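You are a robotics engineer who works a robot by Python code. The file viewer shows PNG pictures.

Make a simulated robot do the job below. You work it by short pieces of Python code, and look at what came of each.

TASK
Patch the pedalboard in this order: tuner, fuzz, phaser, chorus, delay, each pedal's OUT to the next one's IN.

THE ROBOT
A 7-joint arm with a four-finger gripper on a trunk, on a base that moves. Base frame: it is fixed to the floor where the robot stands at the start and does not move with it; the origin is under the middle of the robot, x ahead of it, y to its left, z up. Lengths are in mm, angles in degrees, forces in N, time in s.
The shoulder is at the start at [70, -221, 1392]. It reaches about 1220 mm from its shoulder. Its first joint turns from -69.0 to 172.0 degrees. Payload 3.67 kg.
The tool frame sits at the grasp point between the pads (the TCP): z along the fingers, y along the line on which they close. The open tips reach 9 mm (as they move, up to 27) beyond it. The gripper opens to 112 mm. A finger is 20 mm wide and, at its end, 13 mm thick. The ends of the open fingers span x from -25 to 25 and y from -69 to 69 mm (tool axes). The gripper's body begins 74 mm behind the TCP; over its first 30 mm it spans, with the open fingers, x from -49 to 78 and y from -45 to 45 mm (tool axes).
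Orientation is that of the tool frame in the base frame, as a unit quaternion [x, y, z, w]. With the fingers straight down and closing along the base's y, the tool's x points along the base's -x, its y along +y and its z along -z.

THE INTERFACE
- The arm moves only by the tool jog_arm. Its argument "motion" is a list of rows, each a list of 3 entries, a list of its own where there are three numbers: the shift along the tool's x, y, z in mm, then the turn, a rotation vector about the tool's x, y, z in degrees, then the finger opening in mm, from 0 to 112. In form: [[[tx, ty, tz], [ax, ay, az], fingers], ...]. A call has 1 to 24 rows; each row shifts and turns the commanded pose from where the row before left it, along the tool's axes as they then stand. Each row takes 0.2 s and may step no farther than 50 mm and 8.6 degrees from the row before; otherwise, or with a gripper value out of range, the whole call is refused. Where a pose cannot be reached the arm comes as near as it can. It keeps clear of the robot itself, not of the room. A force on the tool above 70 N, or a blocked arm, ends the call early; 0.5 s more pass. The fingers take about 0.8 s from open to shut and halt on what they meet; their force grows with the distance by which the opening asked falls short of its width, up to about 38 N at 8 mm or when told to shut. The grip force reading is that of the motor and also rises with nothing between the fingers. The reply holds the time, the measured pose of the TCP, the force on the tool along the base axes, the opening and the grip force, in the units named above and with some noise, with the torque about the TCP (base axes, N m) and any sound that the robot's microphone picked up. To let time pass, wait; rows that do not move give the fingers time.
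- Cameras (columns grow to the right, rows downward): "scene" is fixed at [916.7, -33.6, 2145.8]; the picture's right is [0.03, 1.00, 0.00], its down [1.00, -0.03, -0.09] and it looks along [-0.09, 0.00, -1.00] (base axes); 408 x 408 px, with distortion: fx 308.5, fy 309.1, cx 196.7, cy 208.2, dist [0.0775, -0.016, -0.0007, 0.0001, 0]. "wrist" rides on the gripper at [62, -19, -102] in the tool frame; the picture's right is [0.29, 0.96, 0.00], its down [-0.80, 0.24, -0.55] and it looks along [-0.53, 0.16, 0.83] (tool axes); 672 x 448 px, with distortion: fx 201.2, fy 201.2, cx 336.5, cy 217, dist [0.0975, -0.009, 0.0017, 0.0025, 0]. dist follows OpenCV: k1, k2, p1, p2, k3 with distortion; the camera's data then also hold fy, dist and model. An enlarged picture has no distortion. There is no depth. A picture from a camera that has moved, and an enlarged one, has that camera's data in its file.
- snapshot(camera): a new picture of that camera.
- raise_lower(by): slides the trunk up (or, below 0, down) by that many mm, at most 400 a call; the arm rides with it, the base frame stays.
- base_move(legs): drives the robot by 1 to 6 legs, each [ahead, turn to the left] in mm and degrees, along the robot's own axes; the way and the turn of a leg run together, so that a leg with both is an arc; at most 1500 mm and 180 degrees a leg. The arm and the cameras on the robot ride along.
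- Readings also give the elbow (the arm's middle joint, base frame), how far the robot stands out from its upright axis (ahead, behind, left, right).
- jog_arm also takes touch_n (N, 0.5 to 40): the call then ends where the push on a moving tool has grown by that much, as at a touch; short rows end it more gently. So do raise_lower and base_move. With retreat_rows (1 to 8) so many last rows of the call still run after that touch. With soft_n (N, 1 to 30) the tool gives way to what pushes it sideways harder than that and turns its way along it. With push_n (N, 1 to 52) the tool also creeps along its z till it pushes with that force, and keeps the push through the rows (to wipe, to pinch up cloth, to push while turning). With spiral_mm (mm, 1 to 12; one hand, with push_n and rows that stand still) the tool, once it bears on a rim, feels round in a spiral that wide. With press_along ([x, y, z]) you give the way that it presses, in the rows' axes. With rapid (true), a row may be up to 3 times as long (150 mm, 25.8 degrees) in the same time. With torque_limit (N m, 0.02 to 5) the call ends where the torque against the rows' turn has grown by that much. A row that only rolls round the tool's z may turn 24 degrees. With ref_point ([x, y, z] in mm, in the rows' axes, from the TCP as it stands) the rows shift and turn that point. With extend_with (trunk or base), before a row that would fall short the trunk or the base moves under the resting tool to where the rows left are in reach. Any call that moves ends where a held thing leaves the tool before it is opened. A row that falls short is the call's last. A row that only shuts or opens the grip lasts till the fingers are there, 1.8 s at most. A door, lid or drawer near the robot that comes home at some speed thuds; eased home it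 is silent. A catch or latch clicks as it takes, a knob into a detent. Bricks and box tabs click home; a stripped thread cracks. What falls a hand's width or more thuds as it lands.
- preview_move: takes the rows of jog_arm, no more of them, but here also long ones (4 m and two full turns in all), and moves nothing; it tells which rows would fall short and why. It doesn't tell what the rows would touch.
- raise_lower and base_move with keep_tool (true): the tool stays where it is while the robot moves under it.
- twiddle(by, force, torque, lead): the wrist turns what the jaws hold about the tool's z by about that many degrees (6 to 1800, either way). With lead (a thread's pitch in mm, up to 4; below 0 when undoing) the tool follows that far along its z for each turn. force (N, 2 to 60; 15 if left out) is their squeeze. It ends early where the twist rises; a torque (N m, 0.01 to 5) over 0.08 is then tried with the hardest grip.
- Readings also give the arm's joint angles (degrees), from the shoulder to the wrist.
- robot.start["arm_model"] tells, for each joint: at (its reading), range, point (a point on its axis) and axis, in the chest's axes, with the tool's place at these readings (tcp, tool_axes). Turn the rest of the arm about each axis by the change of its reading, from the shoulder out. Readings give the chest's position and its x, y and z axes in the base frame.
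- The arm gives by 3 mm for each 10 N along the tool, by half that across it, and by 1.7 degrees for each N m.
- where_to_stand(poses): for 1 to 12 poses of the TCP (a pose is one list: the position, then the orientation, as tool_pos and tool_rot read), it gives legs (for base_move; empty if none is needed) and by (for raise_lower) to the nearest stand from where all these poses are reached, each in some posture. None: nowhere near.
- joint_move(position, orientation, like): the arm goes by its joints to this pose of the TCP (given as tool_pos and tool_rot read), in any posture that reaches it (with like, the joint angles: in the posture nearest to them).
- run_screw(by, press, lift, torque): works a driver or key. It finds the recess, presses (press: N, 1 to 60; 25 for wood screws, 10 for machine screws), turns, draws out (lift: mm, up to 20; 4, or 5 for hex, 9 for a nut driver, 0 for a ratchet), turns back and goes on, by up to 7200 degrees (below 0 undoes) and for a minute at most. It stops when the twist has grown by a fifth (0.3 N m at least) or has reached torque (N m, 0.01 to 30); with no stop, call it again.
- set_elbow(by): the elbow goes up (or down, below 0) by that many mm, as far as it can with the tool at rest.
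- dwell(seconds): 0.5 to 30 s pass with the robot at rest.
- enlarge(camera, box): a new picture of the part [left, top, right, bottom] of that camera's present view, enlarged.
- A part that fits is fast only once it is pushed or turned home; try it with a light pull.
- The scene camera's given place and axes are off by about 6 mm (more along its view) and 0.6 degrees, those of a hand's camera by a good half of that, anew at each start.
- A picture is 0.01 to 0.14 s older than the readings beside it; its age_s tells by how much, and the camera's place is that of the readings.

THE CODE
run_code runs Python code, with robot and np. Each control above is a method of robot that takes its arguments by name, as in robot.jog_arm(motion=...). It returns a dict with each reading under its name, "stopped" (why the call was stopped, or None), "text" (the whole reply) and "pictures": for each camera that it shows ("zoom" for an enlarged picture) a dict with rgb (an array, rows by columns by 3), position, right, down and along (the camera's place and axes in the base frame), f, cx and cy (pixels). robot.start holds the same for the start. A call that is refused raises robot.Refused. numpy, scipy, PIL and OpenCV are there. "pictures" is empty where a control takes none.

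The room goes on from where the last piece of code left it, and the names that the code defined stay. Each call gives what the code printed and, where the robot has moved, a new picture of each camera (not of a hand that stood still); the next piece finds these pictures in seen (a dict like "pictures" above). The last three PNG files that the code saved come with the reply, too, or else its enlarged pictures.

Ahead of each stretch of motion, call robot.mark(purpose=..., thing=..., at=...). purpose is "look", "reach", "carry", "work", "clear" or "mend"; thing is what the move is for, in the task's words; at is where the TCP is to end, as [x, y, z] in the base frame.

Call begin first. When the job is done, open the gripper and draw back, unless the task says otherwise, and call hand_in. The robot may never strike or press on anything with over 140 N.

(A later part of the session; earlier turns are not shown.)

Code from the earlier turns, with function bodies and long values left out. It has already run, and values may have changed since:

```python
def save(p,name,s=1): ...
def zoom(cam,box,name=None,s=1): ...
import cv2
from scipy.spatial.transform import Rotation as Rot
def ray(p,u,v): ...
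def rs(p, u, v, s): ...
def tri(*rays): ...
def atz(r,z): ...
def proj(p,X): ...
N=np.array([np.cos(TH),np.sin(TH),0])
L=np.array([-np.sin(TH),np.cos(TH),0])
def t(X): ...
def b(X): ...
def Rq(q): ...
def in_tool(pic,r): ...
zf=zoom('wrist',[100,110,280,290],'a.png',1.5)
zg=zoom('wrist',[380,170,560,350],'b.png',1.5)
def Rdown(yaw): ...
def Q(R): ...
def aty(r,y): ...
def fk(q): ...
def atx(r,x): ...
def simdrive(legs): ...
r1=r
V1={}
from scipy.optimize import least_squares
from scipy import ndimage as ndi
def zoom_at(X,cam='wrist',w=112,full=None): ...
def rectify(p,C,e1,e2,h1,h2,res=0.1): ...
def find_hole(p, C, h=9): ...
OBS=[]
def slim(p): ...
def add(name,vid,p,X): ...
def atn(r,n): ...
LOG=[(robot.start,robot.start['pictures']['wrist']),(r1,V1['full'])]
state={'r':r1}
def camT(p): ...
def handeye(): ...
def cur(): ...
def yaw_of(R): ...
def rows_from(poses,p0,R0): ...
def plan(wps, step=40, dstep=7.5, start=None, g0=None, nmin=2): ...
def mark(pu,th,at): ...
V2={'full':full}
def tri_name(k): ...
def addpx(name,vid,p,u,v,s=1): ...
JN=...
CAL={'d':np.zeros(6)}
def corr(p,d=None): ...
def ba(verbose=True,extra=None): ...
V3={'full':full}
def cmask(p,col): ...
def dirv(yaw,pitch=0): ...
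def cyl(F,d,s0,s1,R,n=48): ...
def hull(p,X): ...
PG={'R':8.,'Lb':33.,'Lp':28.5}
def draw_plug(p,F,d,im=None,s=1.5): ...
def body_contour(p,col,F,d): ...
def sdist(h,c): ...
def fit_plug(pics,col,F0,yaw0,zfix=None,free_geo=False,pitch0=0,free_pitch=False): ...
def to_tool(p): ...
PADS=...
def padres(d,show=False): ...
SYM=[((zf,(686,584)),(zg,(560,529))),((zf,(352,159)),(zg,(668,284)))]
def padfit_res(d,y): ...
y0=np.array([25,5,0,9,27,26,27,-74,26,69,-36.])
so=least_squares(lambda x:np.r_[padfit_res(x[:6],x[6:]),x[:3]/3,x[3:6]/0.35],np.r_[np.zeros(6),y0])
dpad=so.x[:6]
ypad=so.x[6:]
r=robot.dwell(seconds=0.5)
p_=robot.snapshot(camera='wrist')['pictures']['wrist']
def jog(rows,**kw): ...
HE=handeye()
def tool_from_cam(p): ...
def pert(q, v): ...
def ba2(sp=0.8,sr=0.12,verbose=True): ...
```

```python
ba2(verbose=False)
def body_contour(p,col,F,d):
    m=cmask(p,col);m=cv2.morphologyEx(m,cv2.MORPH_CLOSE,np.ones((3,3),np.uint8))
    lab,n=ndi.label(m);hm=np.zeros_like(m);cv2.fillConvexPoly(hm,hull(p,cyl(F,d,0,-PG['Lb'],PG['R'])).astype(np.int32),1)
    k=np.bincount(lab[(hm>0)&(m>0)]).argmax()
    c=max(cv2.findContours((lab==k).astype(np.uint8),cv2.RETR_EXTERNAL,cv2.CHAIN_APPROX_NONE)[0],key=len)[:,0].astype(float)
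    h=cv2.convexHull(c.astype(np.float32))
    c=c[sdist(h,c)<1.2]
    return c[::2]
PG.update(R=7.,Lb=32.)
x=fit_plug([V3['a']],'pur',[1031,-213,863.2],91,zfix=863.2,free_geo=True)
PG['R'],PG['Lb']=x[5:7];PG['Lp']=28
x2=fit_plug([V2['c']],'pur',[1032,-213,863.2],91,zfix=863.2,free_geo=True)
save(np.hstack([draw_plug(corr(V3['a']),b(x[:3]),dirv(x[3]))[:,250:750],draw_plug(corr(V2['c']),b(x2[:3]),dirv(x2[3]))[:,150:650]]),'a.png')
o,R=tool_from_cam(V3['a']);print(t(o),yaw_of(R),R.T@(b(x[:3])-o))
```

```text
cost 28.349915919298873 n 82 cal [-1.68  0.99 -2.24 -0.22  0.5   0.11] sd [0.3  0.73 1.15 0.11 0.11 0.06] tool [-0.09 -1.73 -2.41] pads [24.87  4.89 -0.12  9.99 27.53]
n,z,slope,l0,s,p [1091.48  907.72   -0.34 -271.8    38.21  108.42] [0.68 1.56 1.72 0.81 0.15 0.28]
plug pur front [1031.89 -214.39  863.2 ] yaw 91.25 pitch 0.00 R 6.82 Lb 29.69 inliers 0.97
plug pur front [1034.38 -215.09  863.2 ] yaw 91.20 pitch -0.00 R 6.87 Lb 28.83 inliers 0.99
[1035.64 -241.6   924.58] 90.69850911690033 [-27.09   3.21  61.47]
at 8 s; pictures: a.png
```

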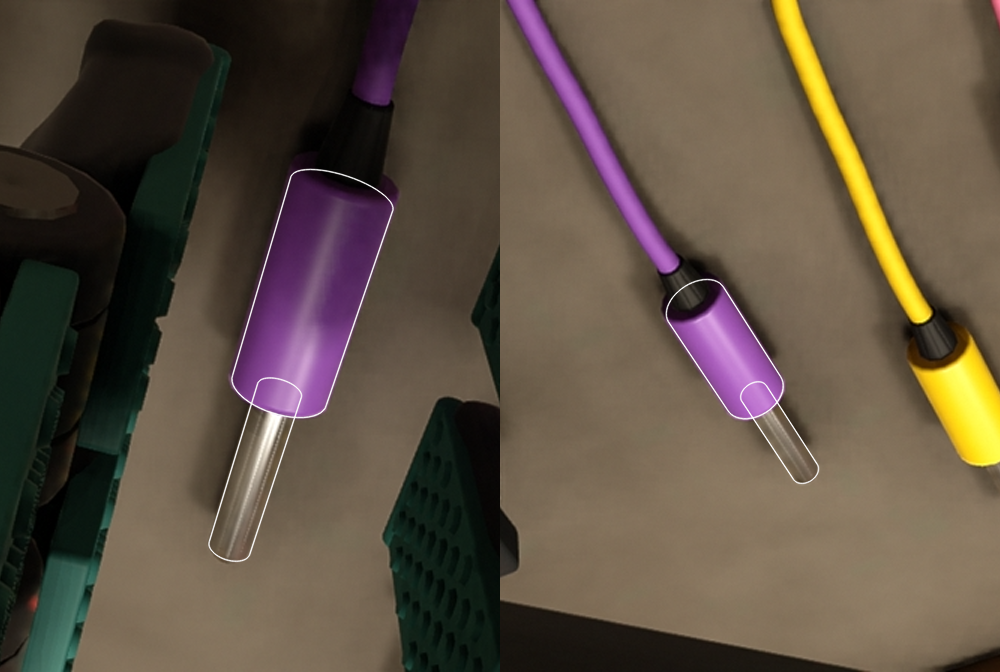

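```python
PG.update(R=7.,Lb=33.,Lp=28.)
GRIP=np.array([-28.,0,21.7])
def rel_target(F,yaw,grip=GRIP):
    # tool pose (reading frame) that puts the camera-measured point F at 'grip'
    o,R=tool_from_cam(state['full']);p0,R0,_=cur();Rt=Rdown(yaw)
    return t(b(F)-Rt@grip+(p0-o)),Rt
state['full']=robot.snapshot(camera='wrist')['pictures']['wrist']
tg,Rt=rel_target(x[:3],x[3]);print(tg)
mark('reach','purple cable, left plug',tg)
r=jog(plan([(tg+[0,0,15],Rt,30),(tg,Rt,27)],step=15,g0=32))
Va=zoom_at(b(x[:3]),full=state['full'],w=150);save(Va,'a.png',1.5)
x4=fit_plug([Va],'pur',x[:3],x[3],zfix=863.2)
o,R=tool_from_cam(Va);print(t(o),yaw_of(R),R.T@(b(x4[:3])-o))
save(draw_plug(corr(Va),b(x4[:3]),dirv(x4[3])),'a.png')
```

```text
[1033.03 -242.99  884.69]
t 9.2 tcp [1032.34 -242.05  888.1 ] yaw 91.32 z [  0.15  -0.05 -57.3 ] F [0.12 0.16 4.5 ] T [0.02 0.1  0.02] open 27.4 0.0 q [115.6, -6.2, 4.5, 109.7, -14.6, -5.8, -68.9] STOP None
plug pur front [1033.6  -215.17  863.2 ] yaw 89.46 pitch 0.00 R 7.00 Lb 33.00 inliers 0.65
[1033.79 -243.33  887.53] 91.40680419494225 [-28.19  -0.47  24.3 ]
at 9 s; pictures: scene, wrist, a.png
```

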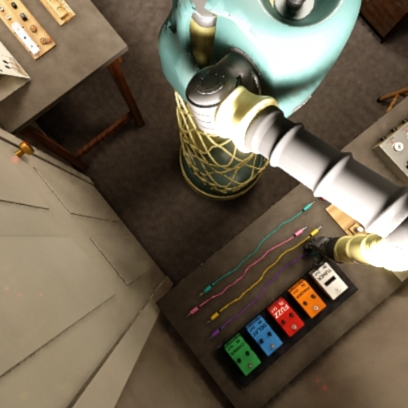

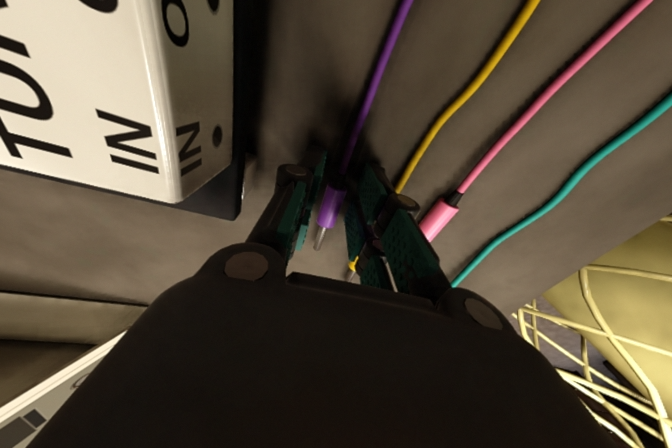

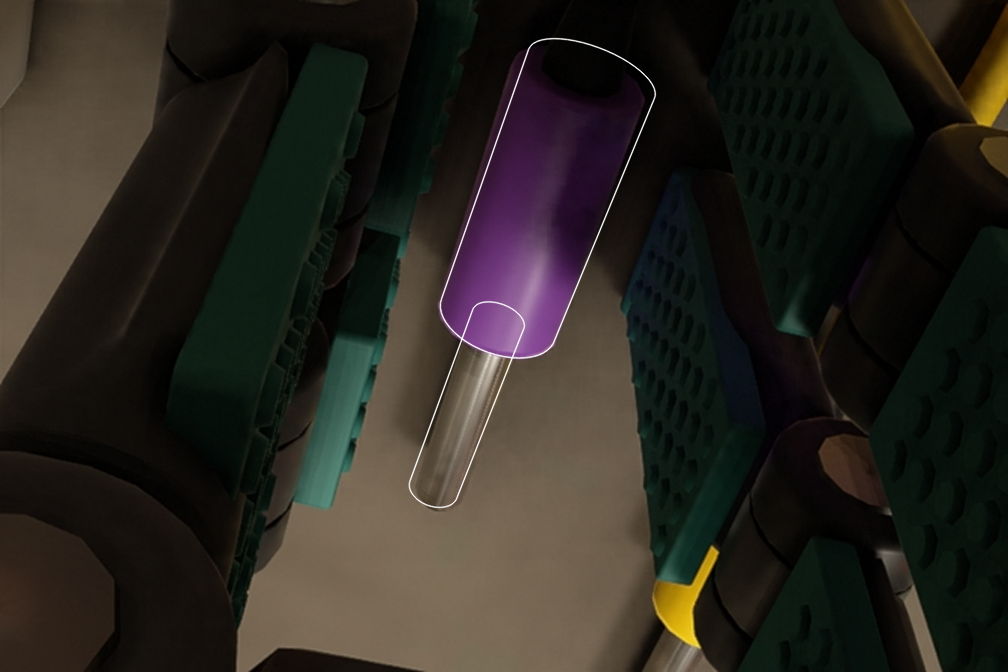

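```python
def topview(p,n0,n1,l0,l1,z,res=0.5,c=True):
    im,a,c_=rectify(corr(p) if c else p,b([(n0+n1)/2,(l0+l1)/2,z]),-L,-N,(l1-l0)/2,(n1-n0)/2,res);return im
def gam(im,g=0.55): return (255*(im/255.)**g).astype(np.uint8)
def grid(im,n1,l1,res,n0,l0,st=20):
    im=im.copy()
    for n_ in range(int(np.ceil(n0/st))*st,int(n1)+1,st):
        v=int((n1-n_)/res);cv2.line(im,(0,v),(8,v),(255,255,255),1);cv2.putText(im,str(n_),(10,v+4),0,0.35,(255,255,255))
    for l_ in range(int(np.ceil(l0/st))*st,int(l1)+1,st):
        u=int((l1-l_)/res);cv2.line(im,(u,0),(u,8),(255,255,255),1);cv2.putText(im,str(l_),(u-14,20),0,0.35,(255,255,255))
    return im
ims=[grid(gam(topview(p_,960,1080,-320,-160,859,0.25)),1080,-160,.25,960,-320) for p_ in (V2['full'],V3['full'])]
save(np.hstack(ims),'a.png')
Vb=zoom('wrist',[300,130,450,230]);save(gam(Vb['rgb'],0.45),'b.png',1.5)
Vc=zoom('scene',[290,220,350,280]);save(gam(Vc['rgb'],0.7),'c.png',2)
print(state['r']['text'])
```

```text
t: 9.2
tool_pos: [965.6, 438.1, 888.1]
tool_rot: [0.902, -0.431, 0.001, -0.001]
contact_force: [0.0, 0.2, 4.5]
ft_torque: [-0.04, 0.09, 0.02]
opening: 27.4
gripper_force: 0.0
joint angles: [115.6, -6.2, 4.5, 109.7, -14.6, -5.8, -68.9]
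elbow: [915.3, 370.1, 1581.1]
joints allow a turn about the tool's z of: [320.0, -160.0]
trunk travel left (down, up): [-840.0, 0.0]
robot x, y, heading: [380.3, 152.4, 38.1]
stands out: [694.0, 280.0, 300.0, 300.0]
chest position: [380.9, 156.8, 1391.8]
chest axes: [[0.7877, 0.616, 0.0], [-0.616, 0.7877, 0.0004], [0.0002, -0.0003, 1.0]]
at 9 s; pictures: a.png, b.png, c.png
```

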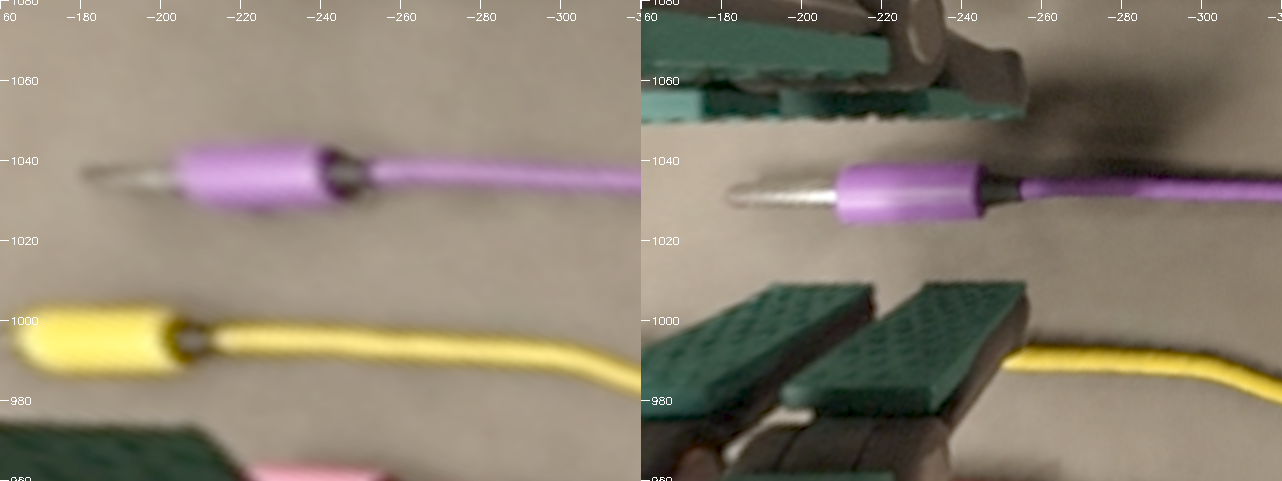

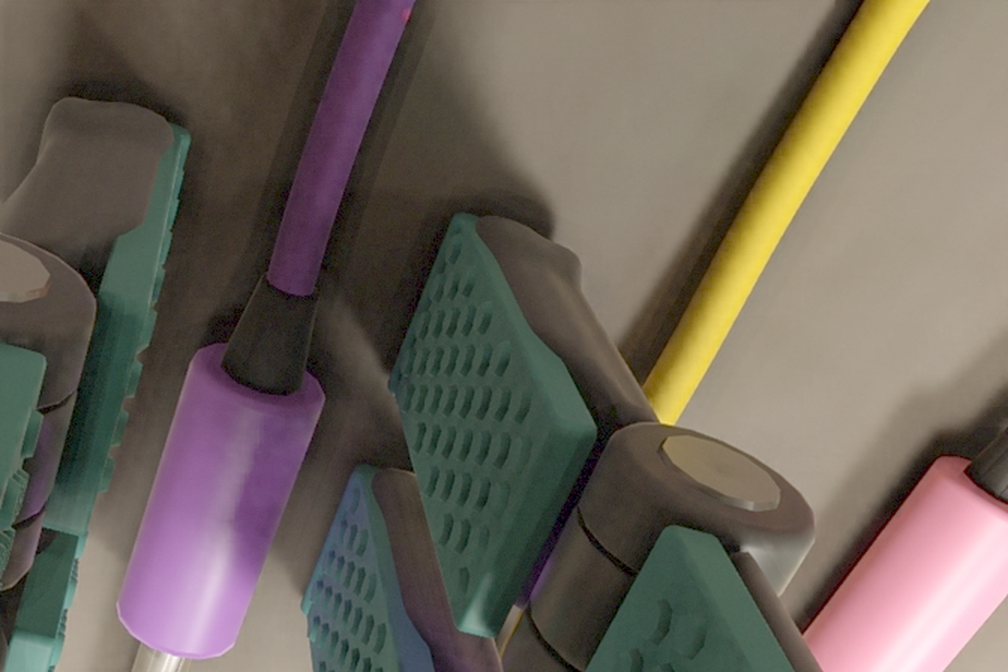

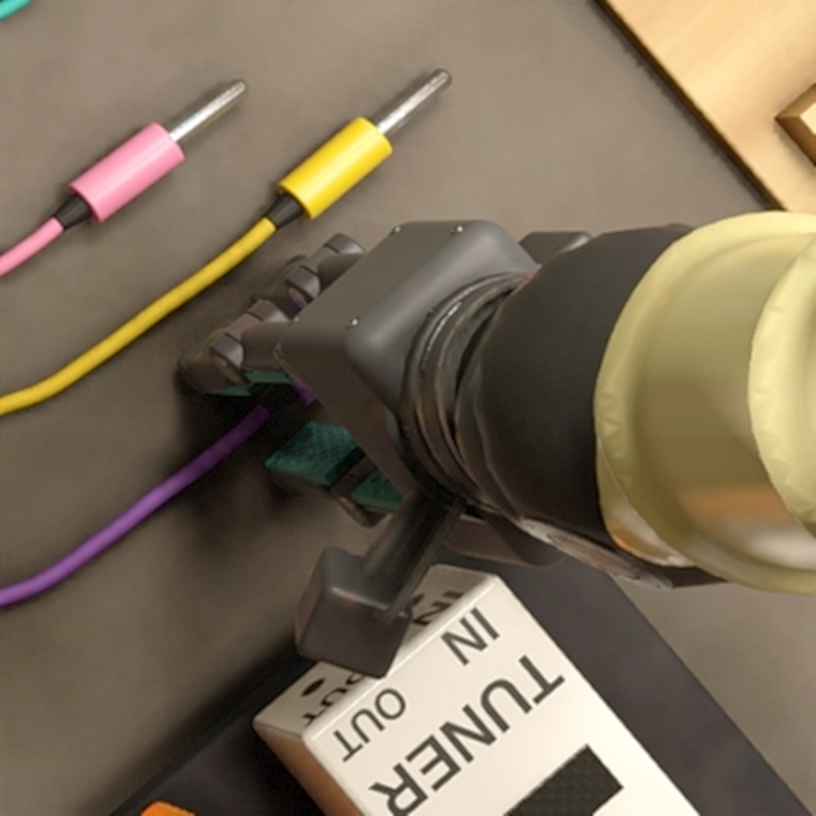

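```python
V4={'a':Va,'b':Vb,'full':state['full']}
V4['c']=zoom('wrist',[160,95,272,170])
r=jog([[[0,0,-2],[0,0,0],20],[[0,0,0],[0,0,0],0]])
Vg=zoom('wrist',[260,160,410,260]);save(gam(Vg['rgb'],0.5),'a.png',1.5);save(V4['c'],'b.png')
```

```text
t 10.2 tcp [1032.61 -241.38  888.8 ] yaw 91.32 z [  0.15  -0.05 -57.3 ] F [-0.29  0.6   0.3 ] T [-0.01 -0.02 -0.01] open 14.6 37.9 q [115.8, -6.2, 4.6, 109.8, -14.6, -6.0, -68.9] STOP None
at 10 s; pictures: scene, wrist, a.png, b.png
```

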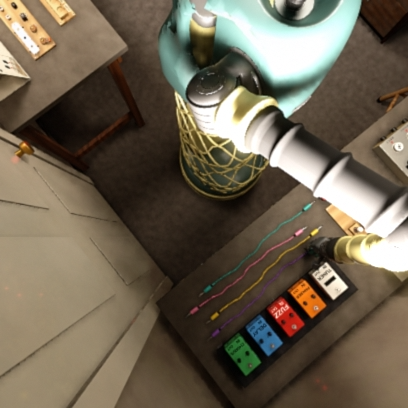

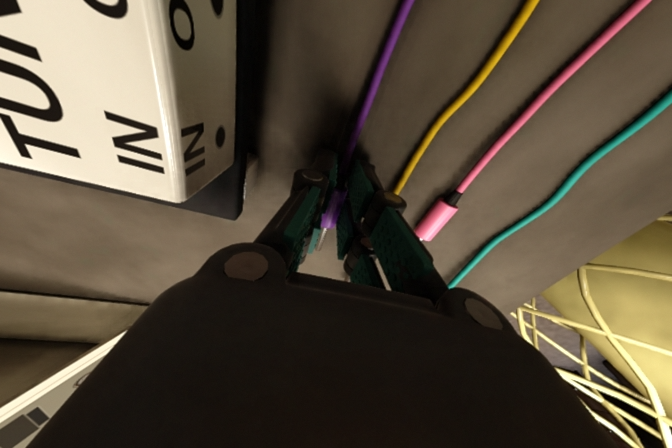

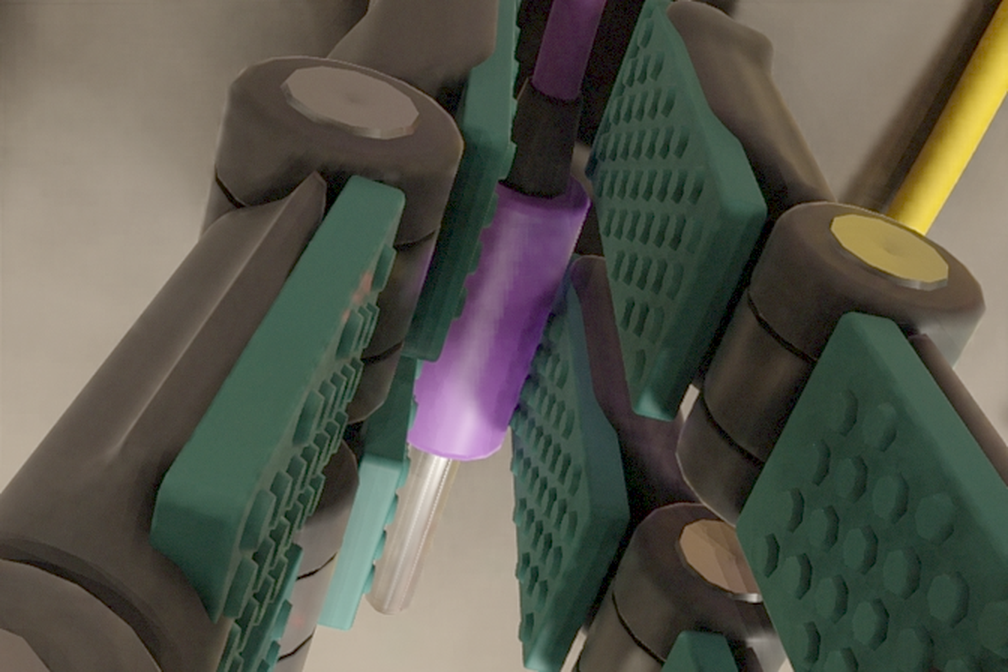

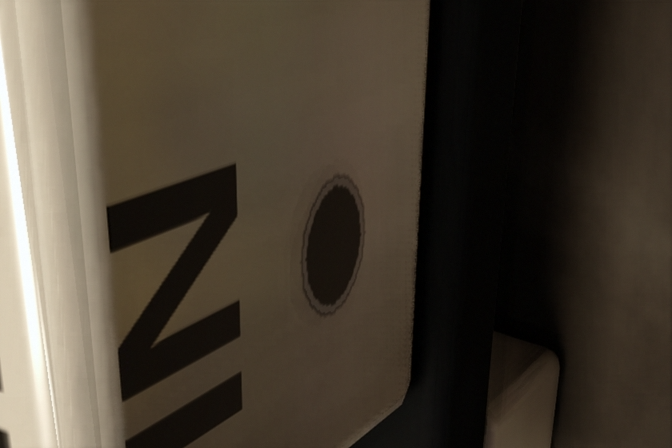

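```python
V5={'g':Vg,'full':state['full']}
mark('carry','purple cable plug to tuner OUT',[1063,-310,932])
r=jog(plan([([1028,-246,920],Rdown(82),0),([1008,-285,940],Rdown(32),0),([1020,-310,932],Rdown(0),0)],g0=0,step=25))
V6={'full':state['full']}
V6['g']=zoom('wrist',[260,180,410,280]);save(gam(V6['g']['rgb'],0.6),'a.png',1.5)
V6['h']=zoom_at(b([1091,-310,911]),full=state['full'],w=112);save(gam(V6['h']['rgb'],0.6),'b.png',1.5)
```

```text
t 13.4 tcp [1020.92 -310.63  931.1 ] yaw 0.10 z [ -0.11   0.04 -57.3 ] F [-0.45  0.73  0.4 ] T [-0.01 -0.    0.01] open 14.6 38.2 q [120.6, -4.1, -1.5, 114.7, 30.6, -6.8, -27.3] STOP None
at 13 s; pictures: scene, wrist, a.png, b.png
```

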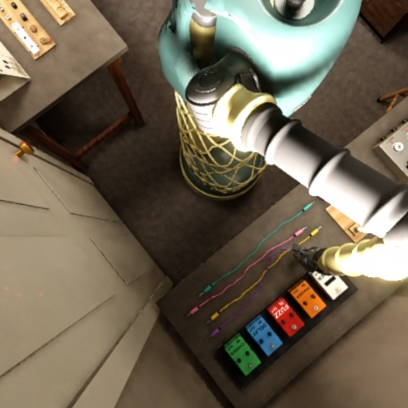

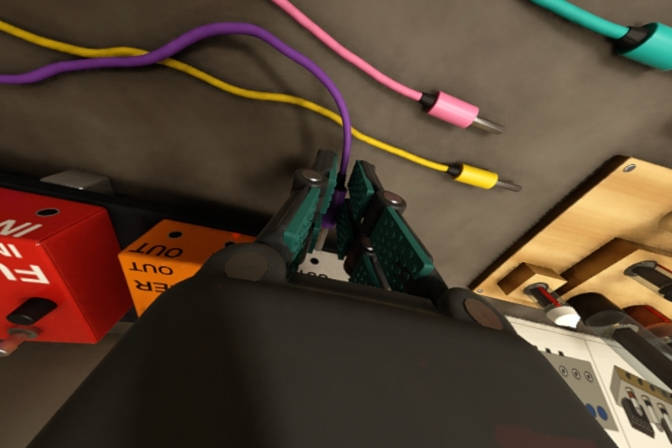

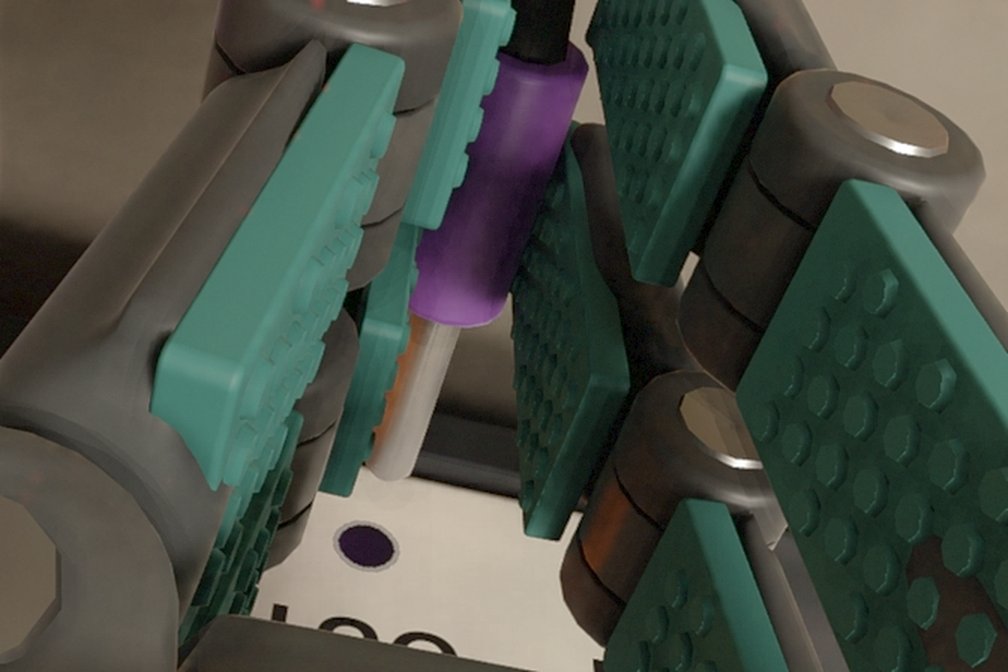

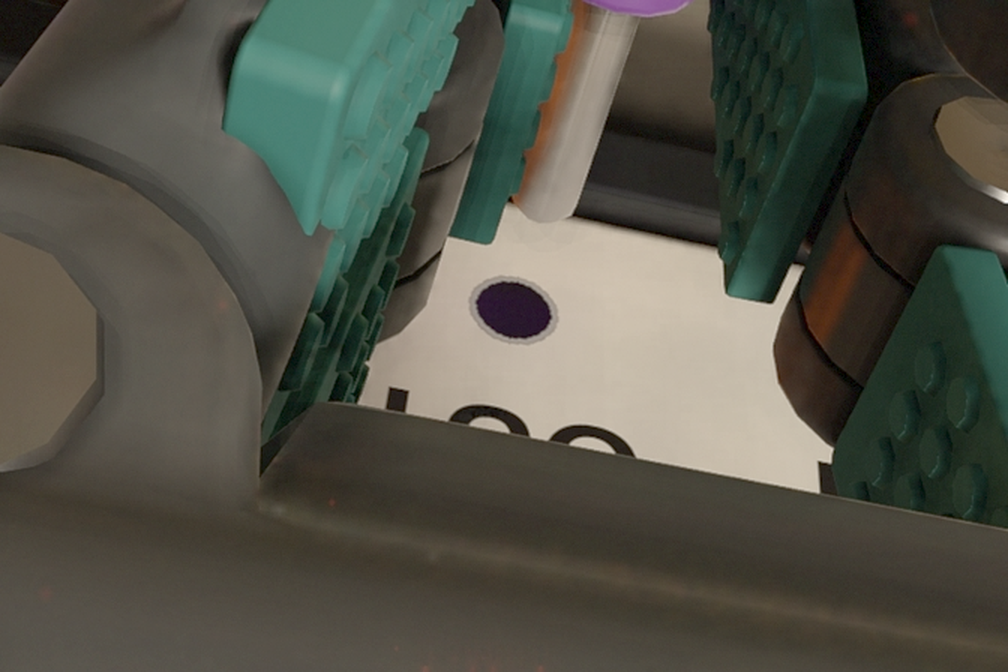

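```python
def obs_hole(k,vid,pic=None,seed=None,h=7,w=112):
    pic=pic or zoom_at(CAL['P'][k],full=state['full'],w=w)
    q=corr(pic);C=CAL['P'][k] if seed is None else atn(ray(q,*seed),t(CAL['P'][k])[0])
    X,rad,vis=find_hole(q,C,h);print(k,t(X),'r %.2f'%rad)
    if 3.45<rad<4.15: OBS.append((k,vid,slim(pic),*proj(q,X)[0]))
    else: print('  rejected')
    return vis
vs=[obs_hole('tuner_out',6,V6['h']),obs_hole('phaser_out',6),obs_hole('fuzz_in',6),obs_hole('tuner_in',4,V4['c'],(333,245))]
save(np.hstack(vs),'a.png',1.5)
V6['y']=zoom('wrist',[420,95,570,195]);save(V6['y'],'b.png',1.5)
addpx('x_pur',4,V4['a'],439,495,1.5)
ba2()
# edge based plug fit
def lab(p): 
    g=(255*(cv2.GaussianBlur(p['rgb'].astype(np.float32),(0,0),0.9)/255.)**0.5).astype(np.float32);return g
def sil(p,F,d,parts):
    # silhouette sample points (3D) and outward 3D directions
    out=[];c=np.array(p['position'])
    v=(c-F)-((c-F)@d)*d;D=np.linalg.norm(v);v/=D;w=np.cross(d,v)
    if w@(np.array(p['right']))<0: w=-w
    for kind,side,s0,s1,n in parts:
        if kind in('body','pin'):
            R=PG['R'] if kind=='body' else PG['Rp'];e=v*(R/D)+side*w*np.sqrt(1-(R/D)**2)
            for s in np.linspace(s0,s1,n): out.append((F+s*d+R*e,e))
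        if kind=='front':
            for a in np.radians(np.linspace(s0,s1,n)):
                e=v*np.cos(a)+w*np.sin(a);out.append((F+(PG['R']-0.15)*e,d+0.3*e))
    return np.array([o[0] for o in out]),np.array([o[1] for o in out])
PG.update(Rp=3.17,R=6.7)
FULL=[('body',1,-29,-3,14),('body',-1,-29,-3,14),('pin',1,7,22,8),('pin',-1,7,22,8),('front',0,-60,60,10)]
HELD=[('body',1,-29,-3,14),('pin',1,7,22,8),('front',0,-40,60,10)]
def edge_fit(p,x0,parts,free=(0,1,3),win=(10,5,3),draw=None):
    q=corr(p);g=lab(p);x=np.r_[x0,PG['R'],PG['Rp']].astype(float);keep=dict(PG)
    def pts(x):
        PG['R'],PG['Rp']=x[5:7];X,E=sil(q,b(x[:3]),dirv(x[3],x[4]),parts);return X,E
    for wd in win:
        X,E=pts(x);uv=proj(q,X)
        tg_=np.zeros_like(uv);i=0
        for pt in parts:
            tg_[i:i+pt[4]]=np.gradient(uv[i:i+pt[4]],axis=0);i+=pt[4]
        nn=np.stack([tg_[:,1],-tg_[:,0]],1);nn/=np.linalg.norm(nn,axis=1)[:,None]
        s=np.arange(-wd,wd+.01,.25);sm=(uv[:,None]+s[None,:,None]*nn[:,None]).astype(np.float32)
        pr_=cv2.remap(g,sm[...,0],sm[...,1],cv2.INTER_CUBIC);gr=np.linalg.norm(np.gradient(ndi.gaussian_filter1d(pr_,2,axis=1),axis=1),axis=2)
        hit=uv+s[gr.argmax(1)][:,None]*nn
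        def res(z):
            y=x.copy();y[list(free)]=z;return ((proj(q,pts(y)[0])-hit)*nn).sum(1)
        so=least_squares(res,x[list(free)],loss='cauchy',f_scale=0.7,diff_step=1e-6);x[list(free)]=so.x
    print('edge fit',x,'inl %.2f'%np.mean(abs(so.fun)<1))
    PG['R'],PG['Rp']=x[5:7]
    im=draw_plug(dict(q,rgb=gam(p['rgb'],0.6)),b(x[:3]),dirv(x[3],x[4]))
    for h_ in hit: cv2.circle(im,tuple(((h_+.5)*1.5).astype(int)),2,(255,0,0),-1)
    PG.update(keep);return x,im
xa,im1=edge_fit(V3['a'],[1032.3,-216,866.7,91.2,0],FULL,free=(0,1,3,5,6))
xb,im2=edge_fit(V4['a'],[1033.3,-217,866.7,91.2,0],FULL,free=(0,1,3,5,6))
save(np.hstack([im1[:,300:750],im2[:,300:750]]),'c.png')
```

```text
tuner_out [1091.42 -310.26  908.64] r 3.70
phaser_out [1091.45 -419.03  908.26] r 3.75
fuzz_in [1091.48 -489.85  908.03] r 3.75
tuner_in [1091.4  -272.66  909.57] r 3.71
cost 31.61340907835317 n 92 cal [-1.67  0.97 -2.16 -0.24  0.49  0.1 ] sd [0.27 0.73 1.14 0.1  0.09 0.06] tool [-0.11 -1.71 -2.34] pads [24.86  4.88 -0.15  9.98 27.48]
n,z,slope,l0,s,p [1091.37  908.21    0.45 -272.03   38.15  108.33] [0.55 1.47 1.55 0.58 0.13 0.24]
x_pur [1032.56 -186.92  863.74]
x_screw [957.36 -89.1  865.23]
x_yel [ 993.06 -149.37  863.81]
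[[ 0.06  0.    0.19  0.08 -0.05 -0.  ]
 [-0.67  0.46 -0.03 -0.09 -0.01  0.06]
 [-0.66  0.06  0.34 -0.06  0.03  0.03]
 [ 1.24 -0.62  0.28  0.03 -0.02 -0.02]
 [-0.38  0.15 -0.16 -0.01  0.01  0.01]
 [ 0.41 -0.06 -0.63 -0.02 -0.    0.1 ]]
res [-0.22  0.08 -0.22  0.24 -0.2  -0.07  0.11 -0.    0.3  -0.3   0.71 -0.27  0.34  0.19 -0.06 -0.05 -0.22 -0.09 -0.33 -0.23  0.27  0.26  0.21  0.29
  0.06 -0.01 -0.12 -0.2  -0.25 -0.34 -0.09  0.77  0.48  0.13 -0.72 -0.01 -0.3   0.2   0.43 -0.3   0.48  0.26 -0.42 -0.44  0.14 -0.09 -0.22  0.99
  0.25 -0.48 -0.42  0.18  0.01 -0.34 -0.3   0.06  0.26  0.3   0.05  0.04  0.   -0.08]
code26:23: RuntimeWarning: invalid value encountered in sqrt
  R=PG['R'] if kind=='body' else PG['Rp'];e=v*(R/D)+side*w*np.sqrt(1-(R/D)**2)
edge fit [1032.77 -216.27  866.7    90.6     0.      7.02    2.68] inl 0.98
edge fit [1034.4  -217.48  866.7    90.62    0.      7.03    2.7 ] inl 0.96
at 13 s; pictures: a.png, b.png, c.png
```

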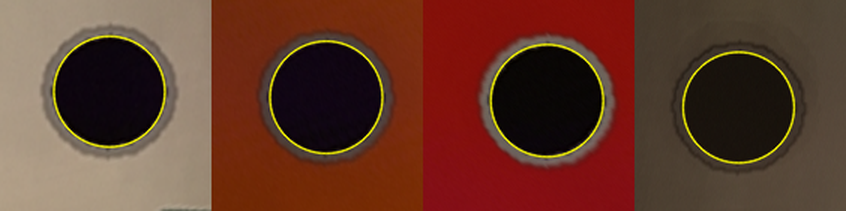

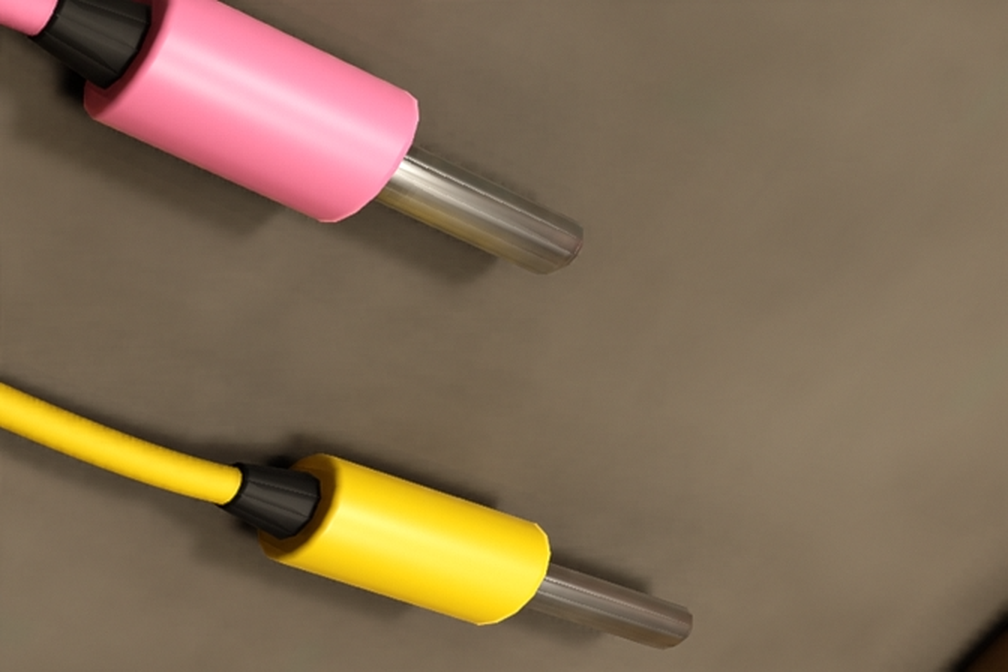

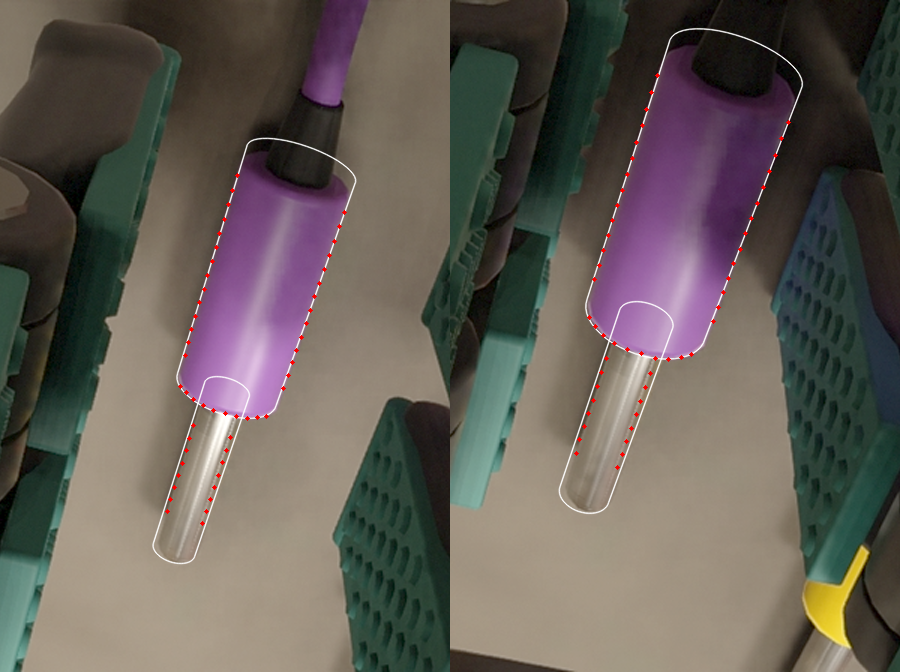

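```python
PG.update(R=7.0,Lb=30.,Rp=2.8,Lp=28.)
BODY=[('body',1,-26,-3,14),('body',-1,-26,-3,14),('front',0,-50,50,10)]
ims=[]
for p_,vid in((V1['d'],1),(V2['c'],2),(V6['y'],6)):
    for zz in(863,867):
        q=corr(p_);F=t(atz(ray(q,*proj(q,b([993.3,-178,864]))[0]),zz))
        xa,im=edge_fit(p_,[*F,89.5,0],BODY,free=(0,1,3,5),win=(8,4,2))
        X=b(xa[:3]);print('   vid',vid,t(atz(ray(pert(q,CAL['pv'][vid]),*proj(q,X)[0]),zz)))
o,R=tool_from_cam(V6['g'])
for zt in (20,22,24):
    F=t(o+R@[-26.5,0,zt]);xh,im=edge_fit(V6['g'],[*F,yaw_of(R),0],HELD,win=(10,5,3))
    print('held',R.T@(b(xh[:3])-o),xh[3]-yaw_of(R))
    if zt==22: save(im,'a.png')
print(t(o),yaw_of(R))
```

```text
edge fit [ 995.84 -176.31  863.     89.55    0.      7.17    2.8 ] inl 1.00
   vid 1 [ 994.06 -177.35  863.  ]
edge fit [ 994.39 -181.56  867.     89.45    0.      7.08    2.8 ] inl 1.00
   vid 1 [ 992.62 -182.59  867.  ]
edge fit [ 994.23 -176.9   863.     90.05    0.      7.18    2.8 ] inl 1.00
   vid 2 [ 993.13 -176.86  863.  ]
edge fit [ 993.73 -181.37  867.     89.95    0.      7.08    2.8 ] inl 1.00
   vid 2 [ 992.63 -181.33  867.  ]
edge fit [ 993.62 -176.54  863.     89.8     0.      7.2     2.8 ] inl 1.00
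   vid 6 [ 993.59 -177.21  863.  ]
edge fit [ 992.81 -180.13  867.     89.81    0.      7.04    2.8 ] inl 1.00
   vid 6 [ 992.79 -180.79  867.  ]
edge fit [1045.9  -311.58  911.57    1.16    0.      7.      2.8 ] inl 0.75
held [-25.4  -0.2  20. ] 1.1759883827700328
edge fit [1047.41 -311.16  909.57    1.08    0.      7.      2.8 ] inl 0.72
held [-26.91   0.21  22.  ] 1.0925521180217852
edge fit [1048.9  -310.78  907.57    0.97    0.      7.      2.8 ] inl 0.78
held [-28.4    0.58  24.  ] 0.9862348687684352
[1020.48 -311.42  931.55] -0.011318222788757356
at 13 s; pictures: a.png
```

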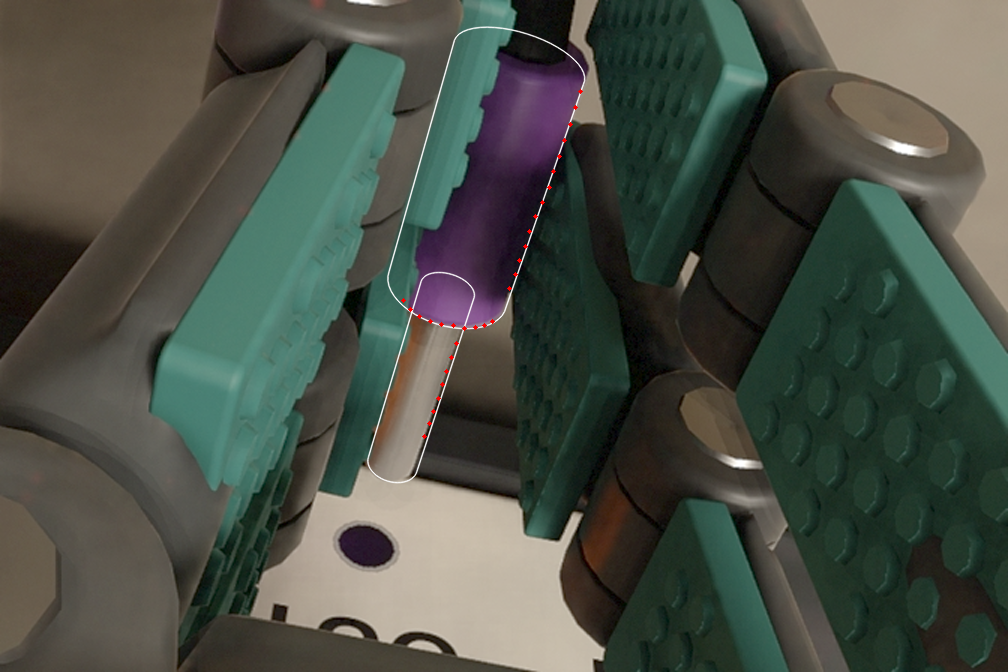

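```python
def line_rows(dl,steps,g=0,rot=None):
    # dl: total shift in table frame, split in the given shares
    p0,R0,_=cur();poses=[];s=np.cumsum(steps)/np.sum(steps)
    for u in s: poses.append((p0+b(dl)*u,R0,g))
    return rows_from(poses,p0,R0)
mark('work','purple plug into tuner OUT',[1064.5,-310.2,930.6])
p0,R0,_=cur();tp=t(p0)
Rt=Rdown(-0.4)
poses=[(b(tp+[4,0.3,-0.3]),Rt,0),(b(tp+[9,0.5,-0.5]),Rt,0)]+[(b(tp+[d_,0.5,-0.5]),Rt,0) for d_ in (13,16,19,23,28,33,38,41,44)]
r=jog(rows_from(poses,p0,R0),touch_n=8)
print(r['text'])
V7=zoom('wrist',[260,170,410,270]);save(gam(V7['rgb'],0.6),'a.png',1.5)
```

```text
t 15.3 tcp [1043.51 -309.98  931.8 ] yaw -0.40 z [  0.18   0.18 -57.3 ] F [0.96 0.27 1.6 ] T [ 0.02 -0.07  0.  ] open 14.6 37.9 q [120.1, -5.1, -2.3, 112.0, 30.6, -9.3, -26.3] STOP stopped in row 7: the force on the tool changed by as much as was asked; the commanded pose now lies on the row's line, as far along as the tool got
{'stopped in row 7': "the force on the tool changed by as much as was asked; the commanded pose now lies on the row's line, as far along as the tool got"}
t: 15.3
tool_pos: [1015.9, 391.1, 931.8]
tool_rot: [-0.319, 0.948, 0.002, 0.001]
contact_force: [0.6, 0.8, 1.6]
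ft_torque: [0.06, -0.04, 0.0]
opening: 14.6
gripper_force: 37.9
joint angles: [120.1, -5.1, -2.3, 112.0, 30.6, -9.3, -26.3]
elbow: [912.6, 347.5, 1621.3]
joints allow a turn about the tool's z of: [230.0, -240.0]
trunk travel left (down, up): [-841.0, -1.0]
robot x, y, heading: [380.4, 152.4, 38.1]
stands out: [706.0, 280.0, 300.0, 300.0]
chest position: [381.5, 157.7, 1391.7]
chest axes: [[0.7876, 0.6161, -0.0002], [-0.6161, 0.7876, 0.0002], [0.0003, -0.0001, 1.0]]
stopped in row 7: the force on the tool changed by as much as was asked; the commanded pose now lies on the row's line, as far along as the tool got
at 15 s; pictures: scene, wrist, a.png
```

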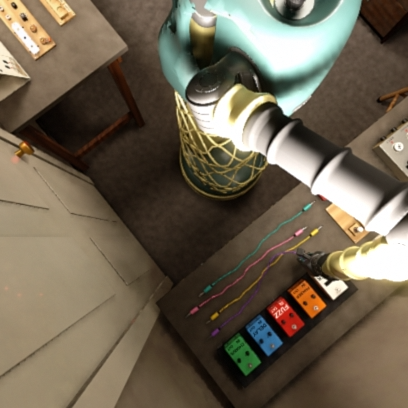

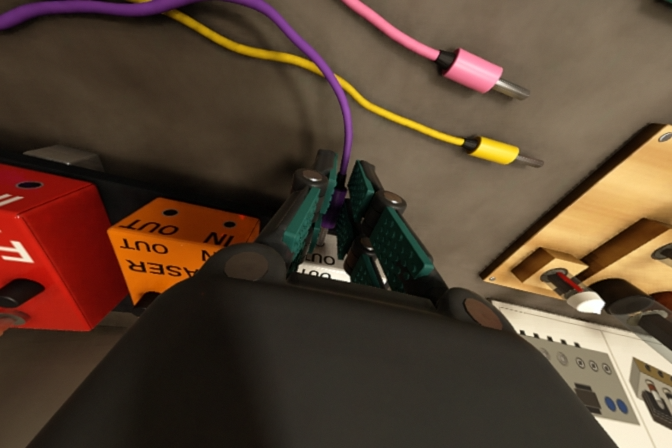

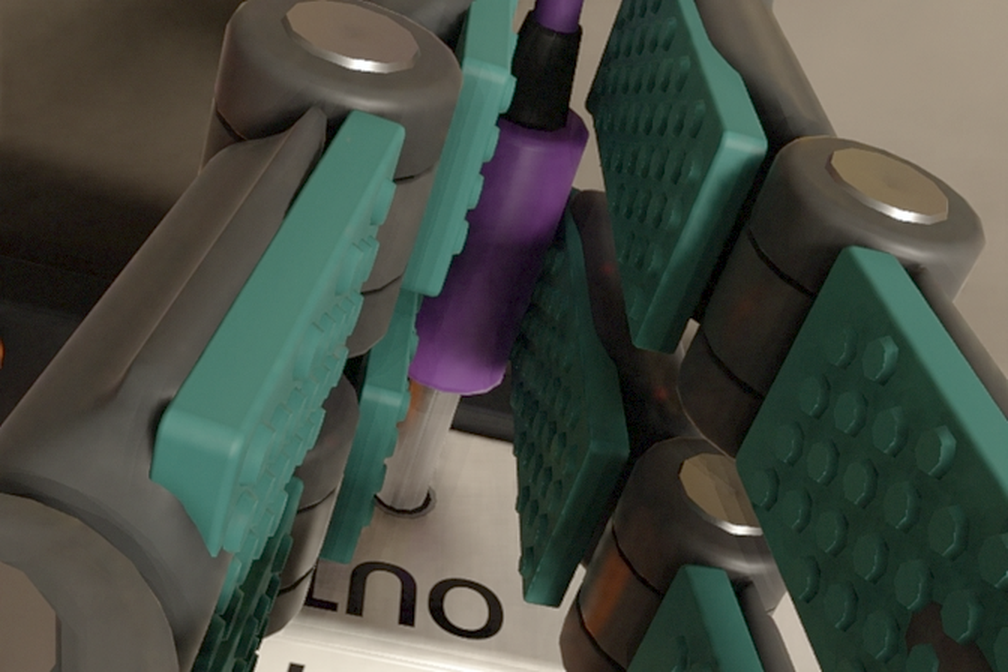

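```python
r=jog([[[-d_,0,0],[0,0,0],0] for d_ in (4,4,4,3,3,2,2,1)],touch_n=20)
print(r['text'])
V8=zoom('wrist',[260,170,410,270]);save(gam(V8['rgb'],0.6),'a.png',1.5)
```

```text
t 17.4 tcp [1061.29 -310.17  932.6 ] yaw -0.04 z [ -0.76   0.26 -57.29] F [-9.81  5.29 -0.2 ] T [0.11 0.24 0.23] open 14.6 37.4 q [119.5, -6.2, -3.5, 109.0, 30.2, -12.9, -25.6] STOP None
t: 17.4
tool_pos: [1030.1, 401.8, 932.6]
tool_rot: [-0.322, 0.947, 0.0, -0.007]
contact_force: [-11.0, -1.8, -0.2]
ft_torque: [-0.06, 0.26, 0.23]
opening: 14.6
gripper_force: 37.4
joint angles: [119.5, -6.2, -3.5, 109.0, 30.2, -12.9, -25.6]
elbow: [909.9, 358.3, 1614.5]
joints allow a turn about the tool's z of: [230.0, -230.0]
trunk travel left (down, up): [-841.0, -1.0]
robot x, y, heading: [380.3, 152.4, 38.1]
stands out: [729.0, 280.0, 300.0, 300.0]
chest position: [380.2, 158.0, 1393.9]
chest axes: [[0.7876, 0.6161, 0.0003], [-0.6161, 0.7876, -0.0001], [-0.0003, -0.0002, 1.0]]
at 17 s; pictures: scene, wrist, a.png
```

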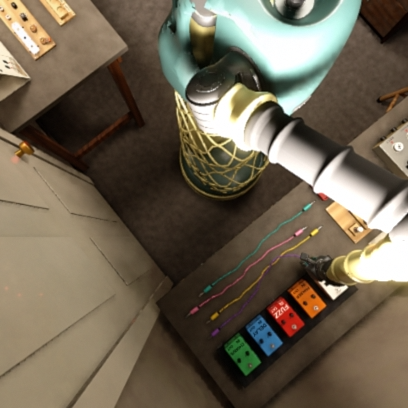

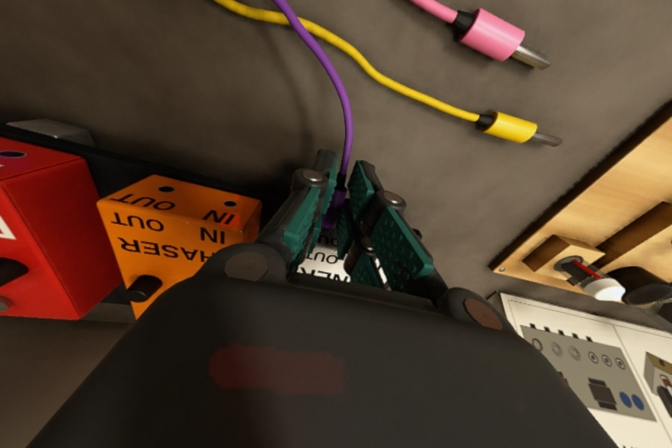

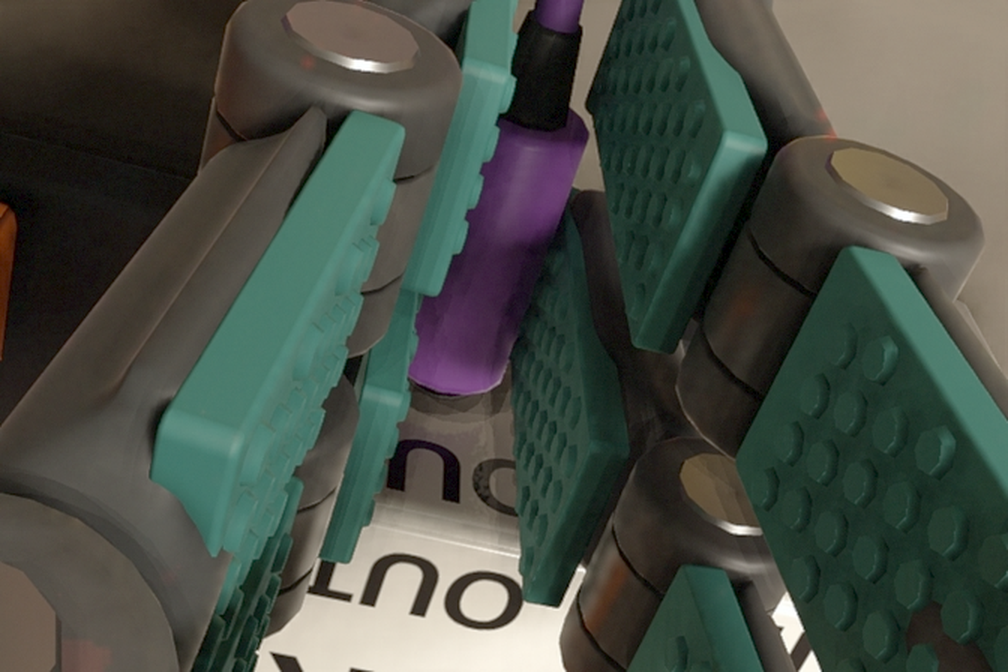

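```python
r=jog([[[-2,0.7,0],[0,0,0],0],[[-2,0,0],[0,0,0],0],[[-1.5,0,0],[0,0,0],0]],touch_n=18)
print(r['text'])
V9=zoom('wrist',[260,170,410,270]);save(gam(V9['rgb'],0.6),'a.png',1.5)
```

```text
t 18.1 tcp [1064.41 -310.55  932.3 ] yaw -0.15 z [ -0.8    0.15 -57.29] F [-15.     1.83  -1.  ] T [0.   0.33 0.1 ] open 14.6 37.4 q [119.3, -6.5, -3.8, 108.4, 30.2, -13.6, -25.1] STOP None
{'heard': 'snap'}
t: 18.1
tool_pos: [1032.8, 403.4, 932.3]
tool_rot: [-0.321, 0.947, -0.001, -0.007]
contact_force: [-13.0, -7.7, -1.0]
ft_torque: [-0.2, 0.26, 0.1]
opening: 14.6
gripper_force: 37.4
joint angles: [119.3, -6.5, -3.8, 108.4, 30.2, -13.6, -25.1]
elbow: [908.1, 359.2, 1614.2]
joints allow a turn about the tool's z of: [230.0, -230.0]
trunk travel left (down, up): [-841.0, -1.0]
robot x, y, heading: [380.3, 152.3, 38.1]
stands out: [733.0, 280.0, 300.0, 300.0]
chest position: [380.0, 157.7, 1393.9]
chest axes: [[0.7878, 0.6159, 0.0006], [-0.6159, 0.7878, 0.0], [-0.0004, -0.0004, 1.0]]
heard: snap
at 18 s; pictures: scene, wrist, a.png
```

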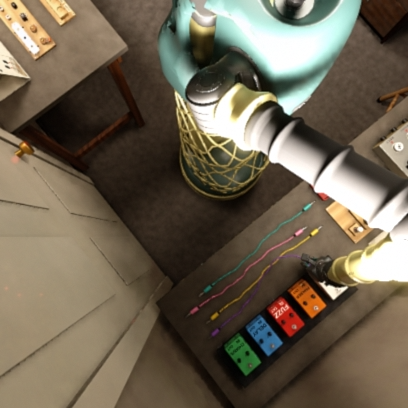

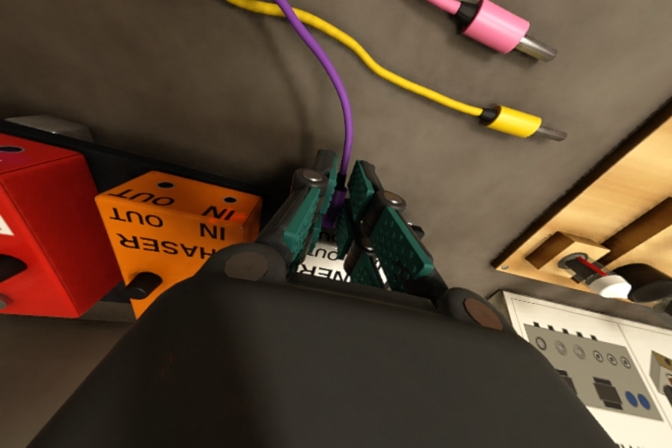

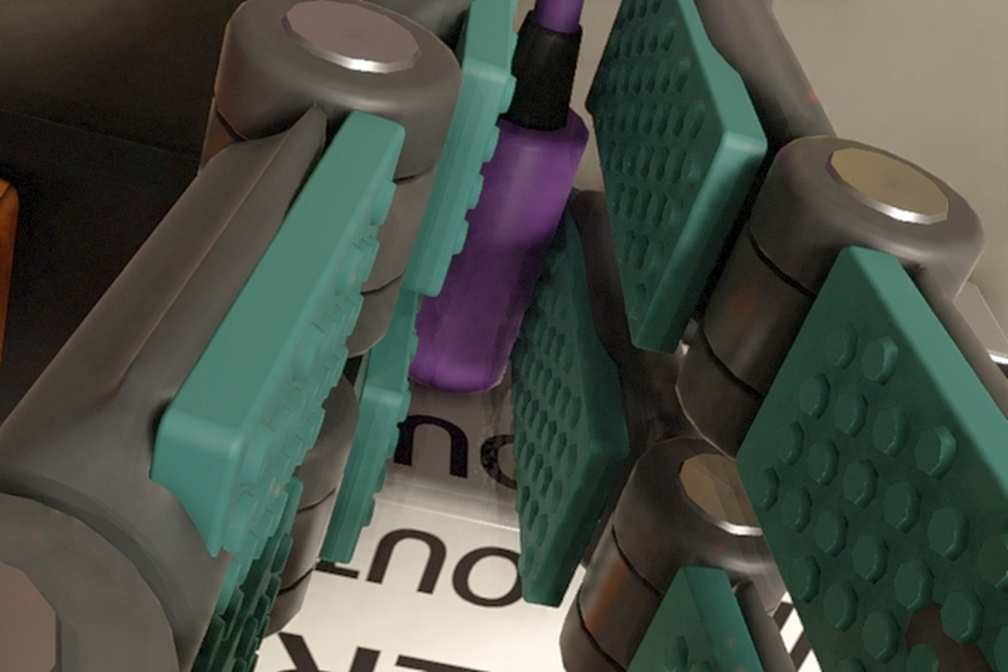

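```python
r=jog([[[4,0,0],[0,0,0],0],[[4,0,0],[0,0,0],0]])
sc=zoom('scene',[175,185,345,355]);save(sc,'a.png',2)
```

```text
t 18.7 tcp [1064.33 -310.49  932.1 ] yaw -0.26 z [ -0.51   0.29 -57.3 ] F [ 4.45  0.86 -5.9 ] T [0.04 0.18 0.03] open 14.6 37.9 q [119.5, -6.3, -3.6, 108.8, 30.2, -12.8, -25.2] STOP None
at 19 s; pictures: scene, wrist, a.png
```

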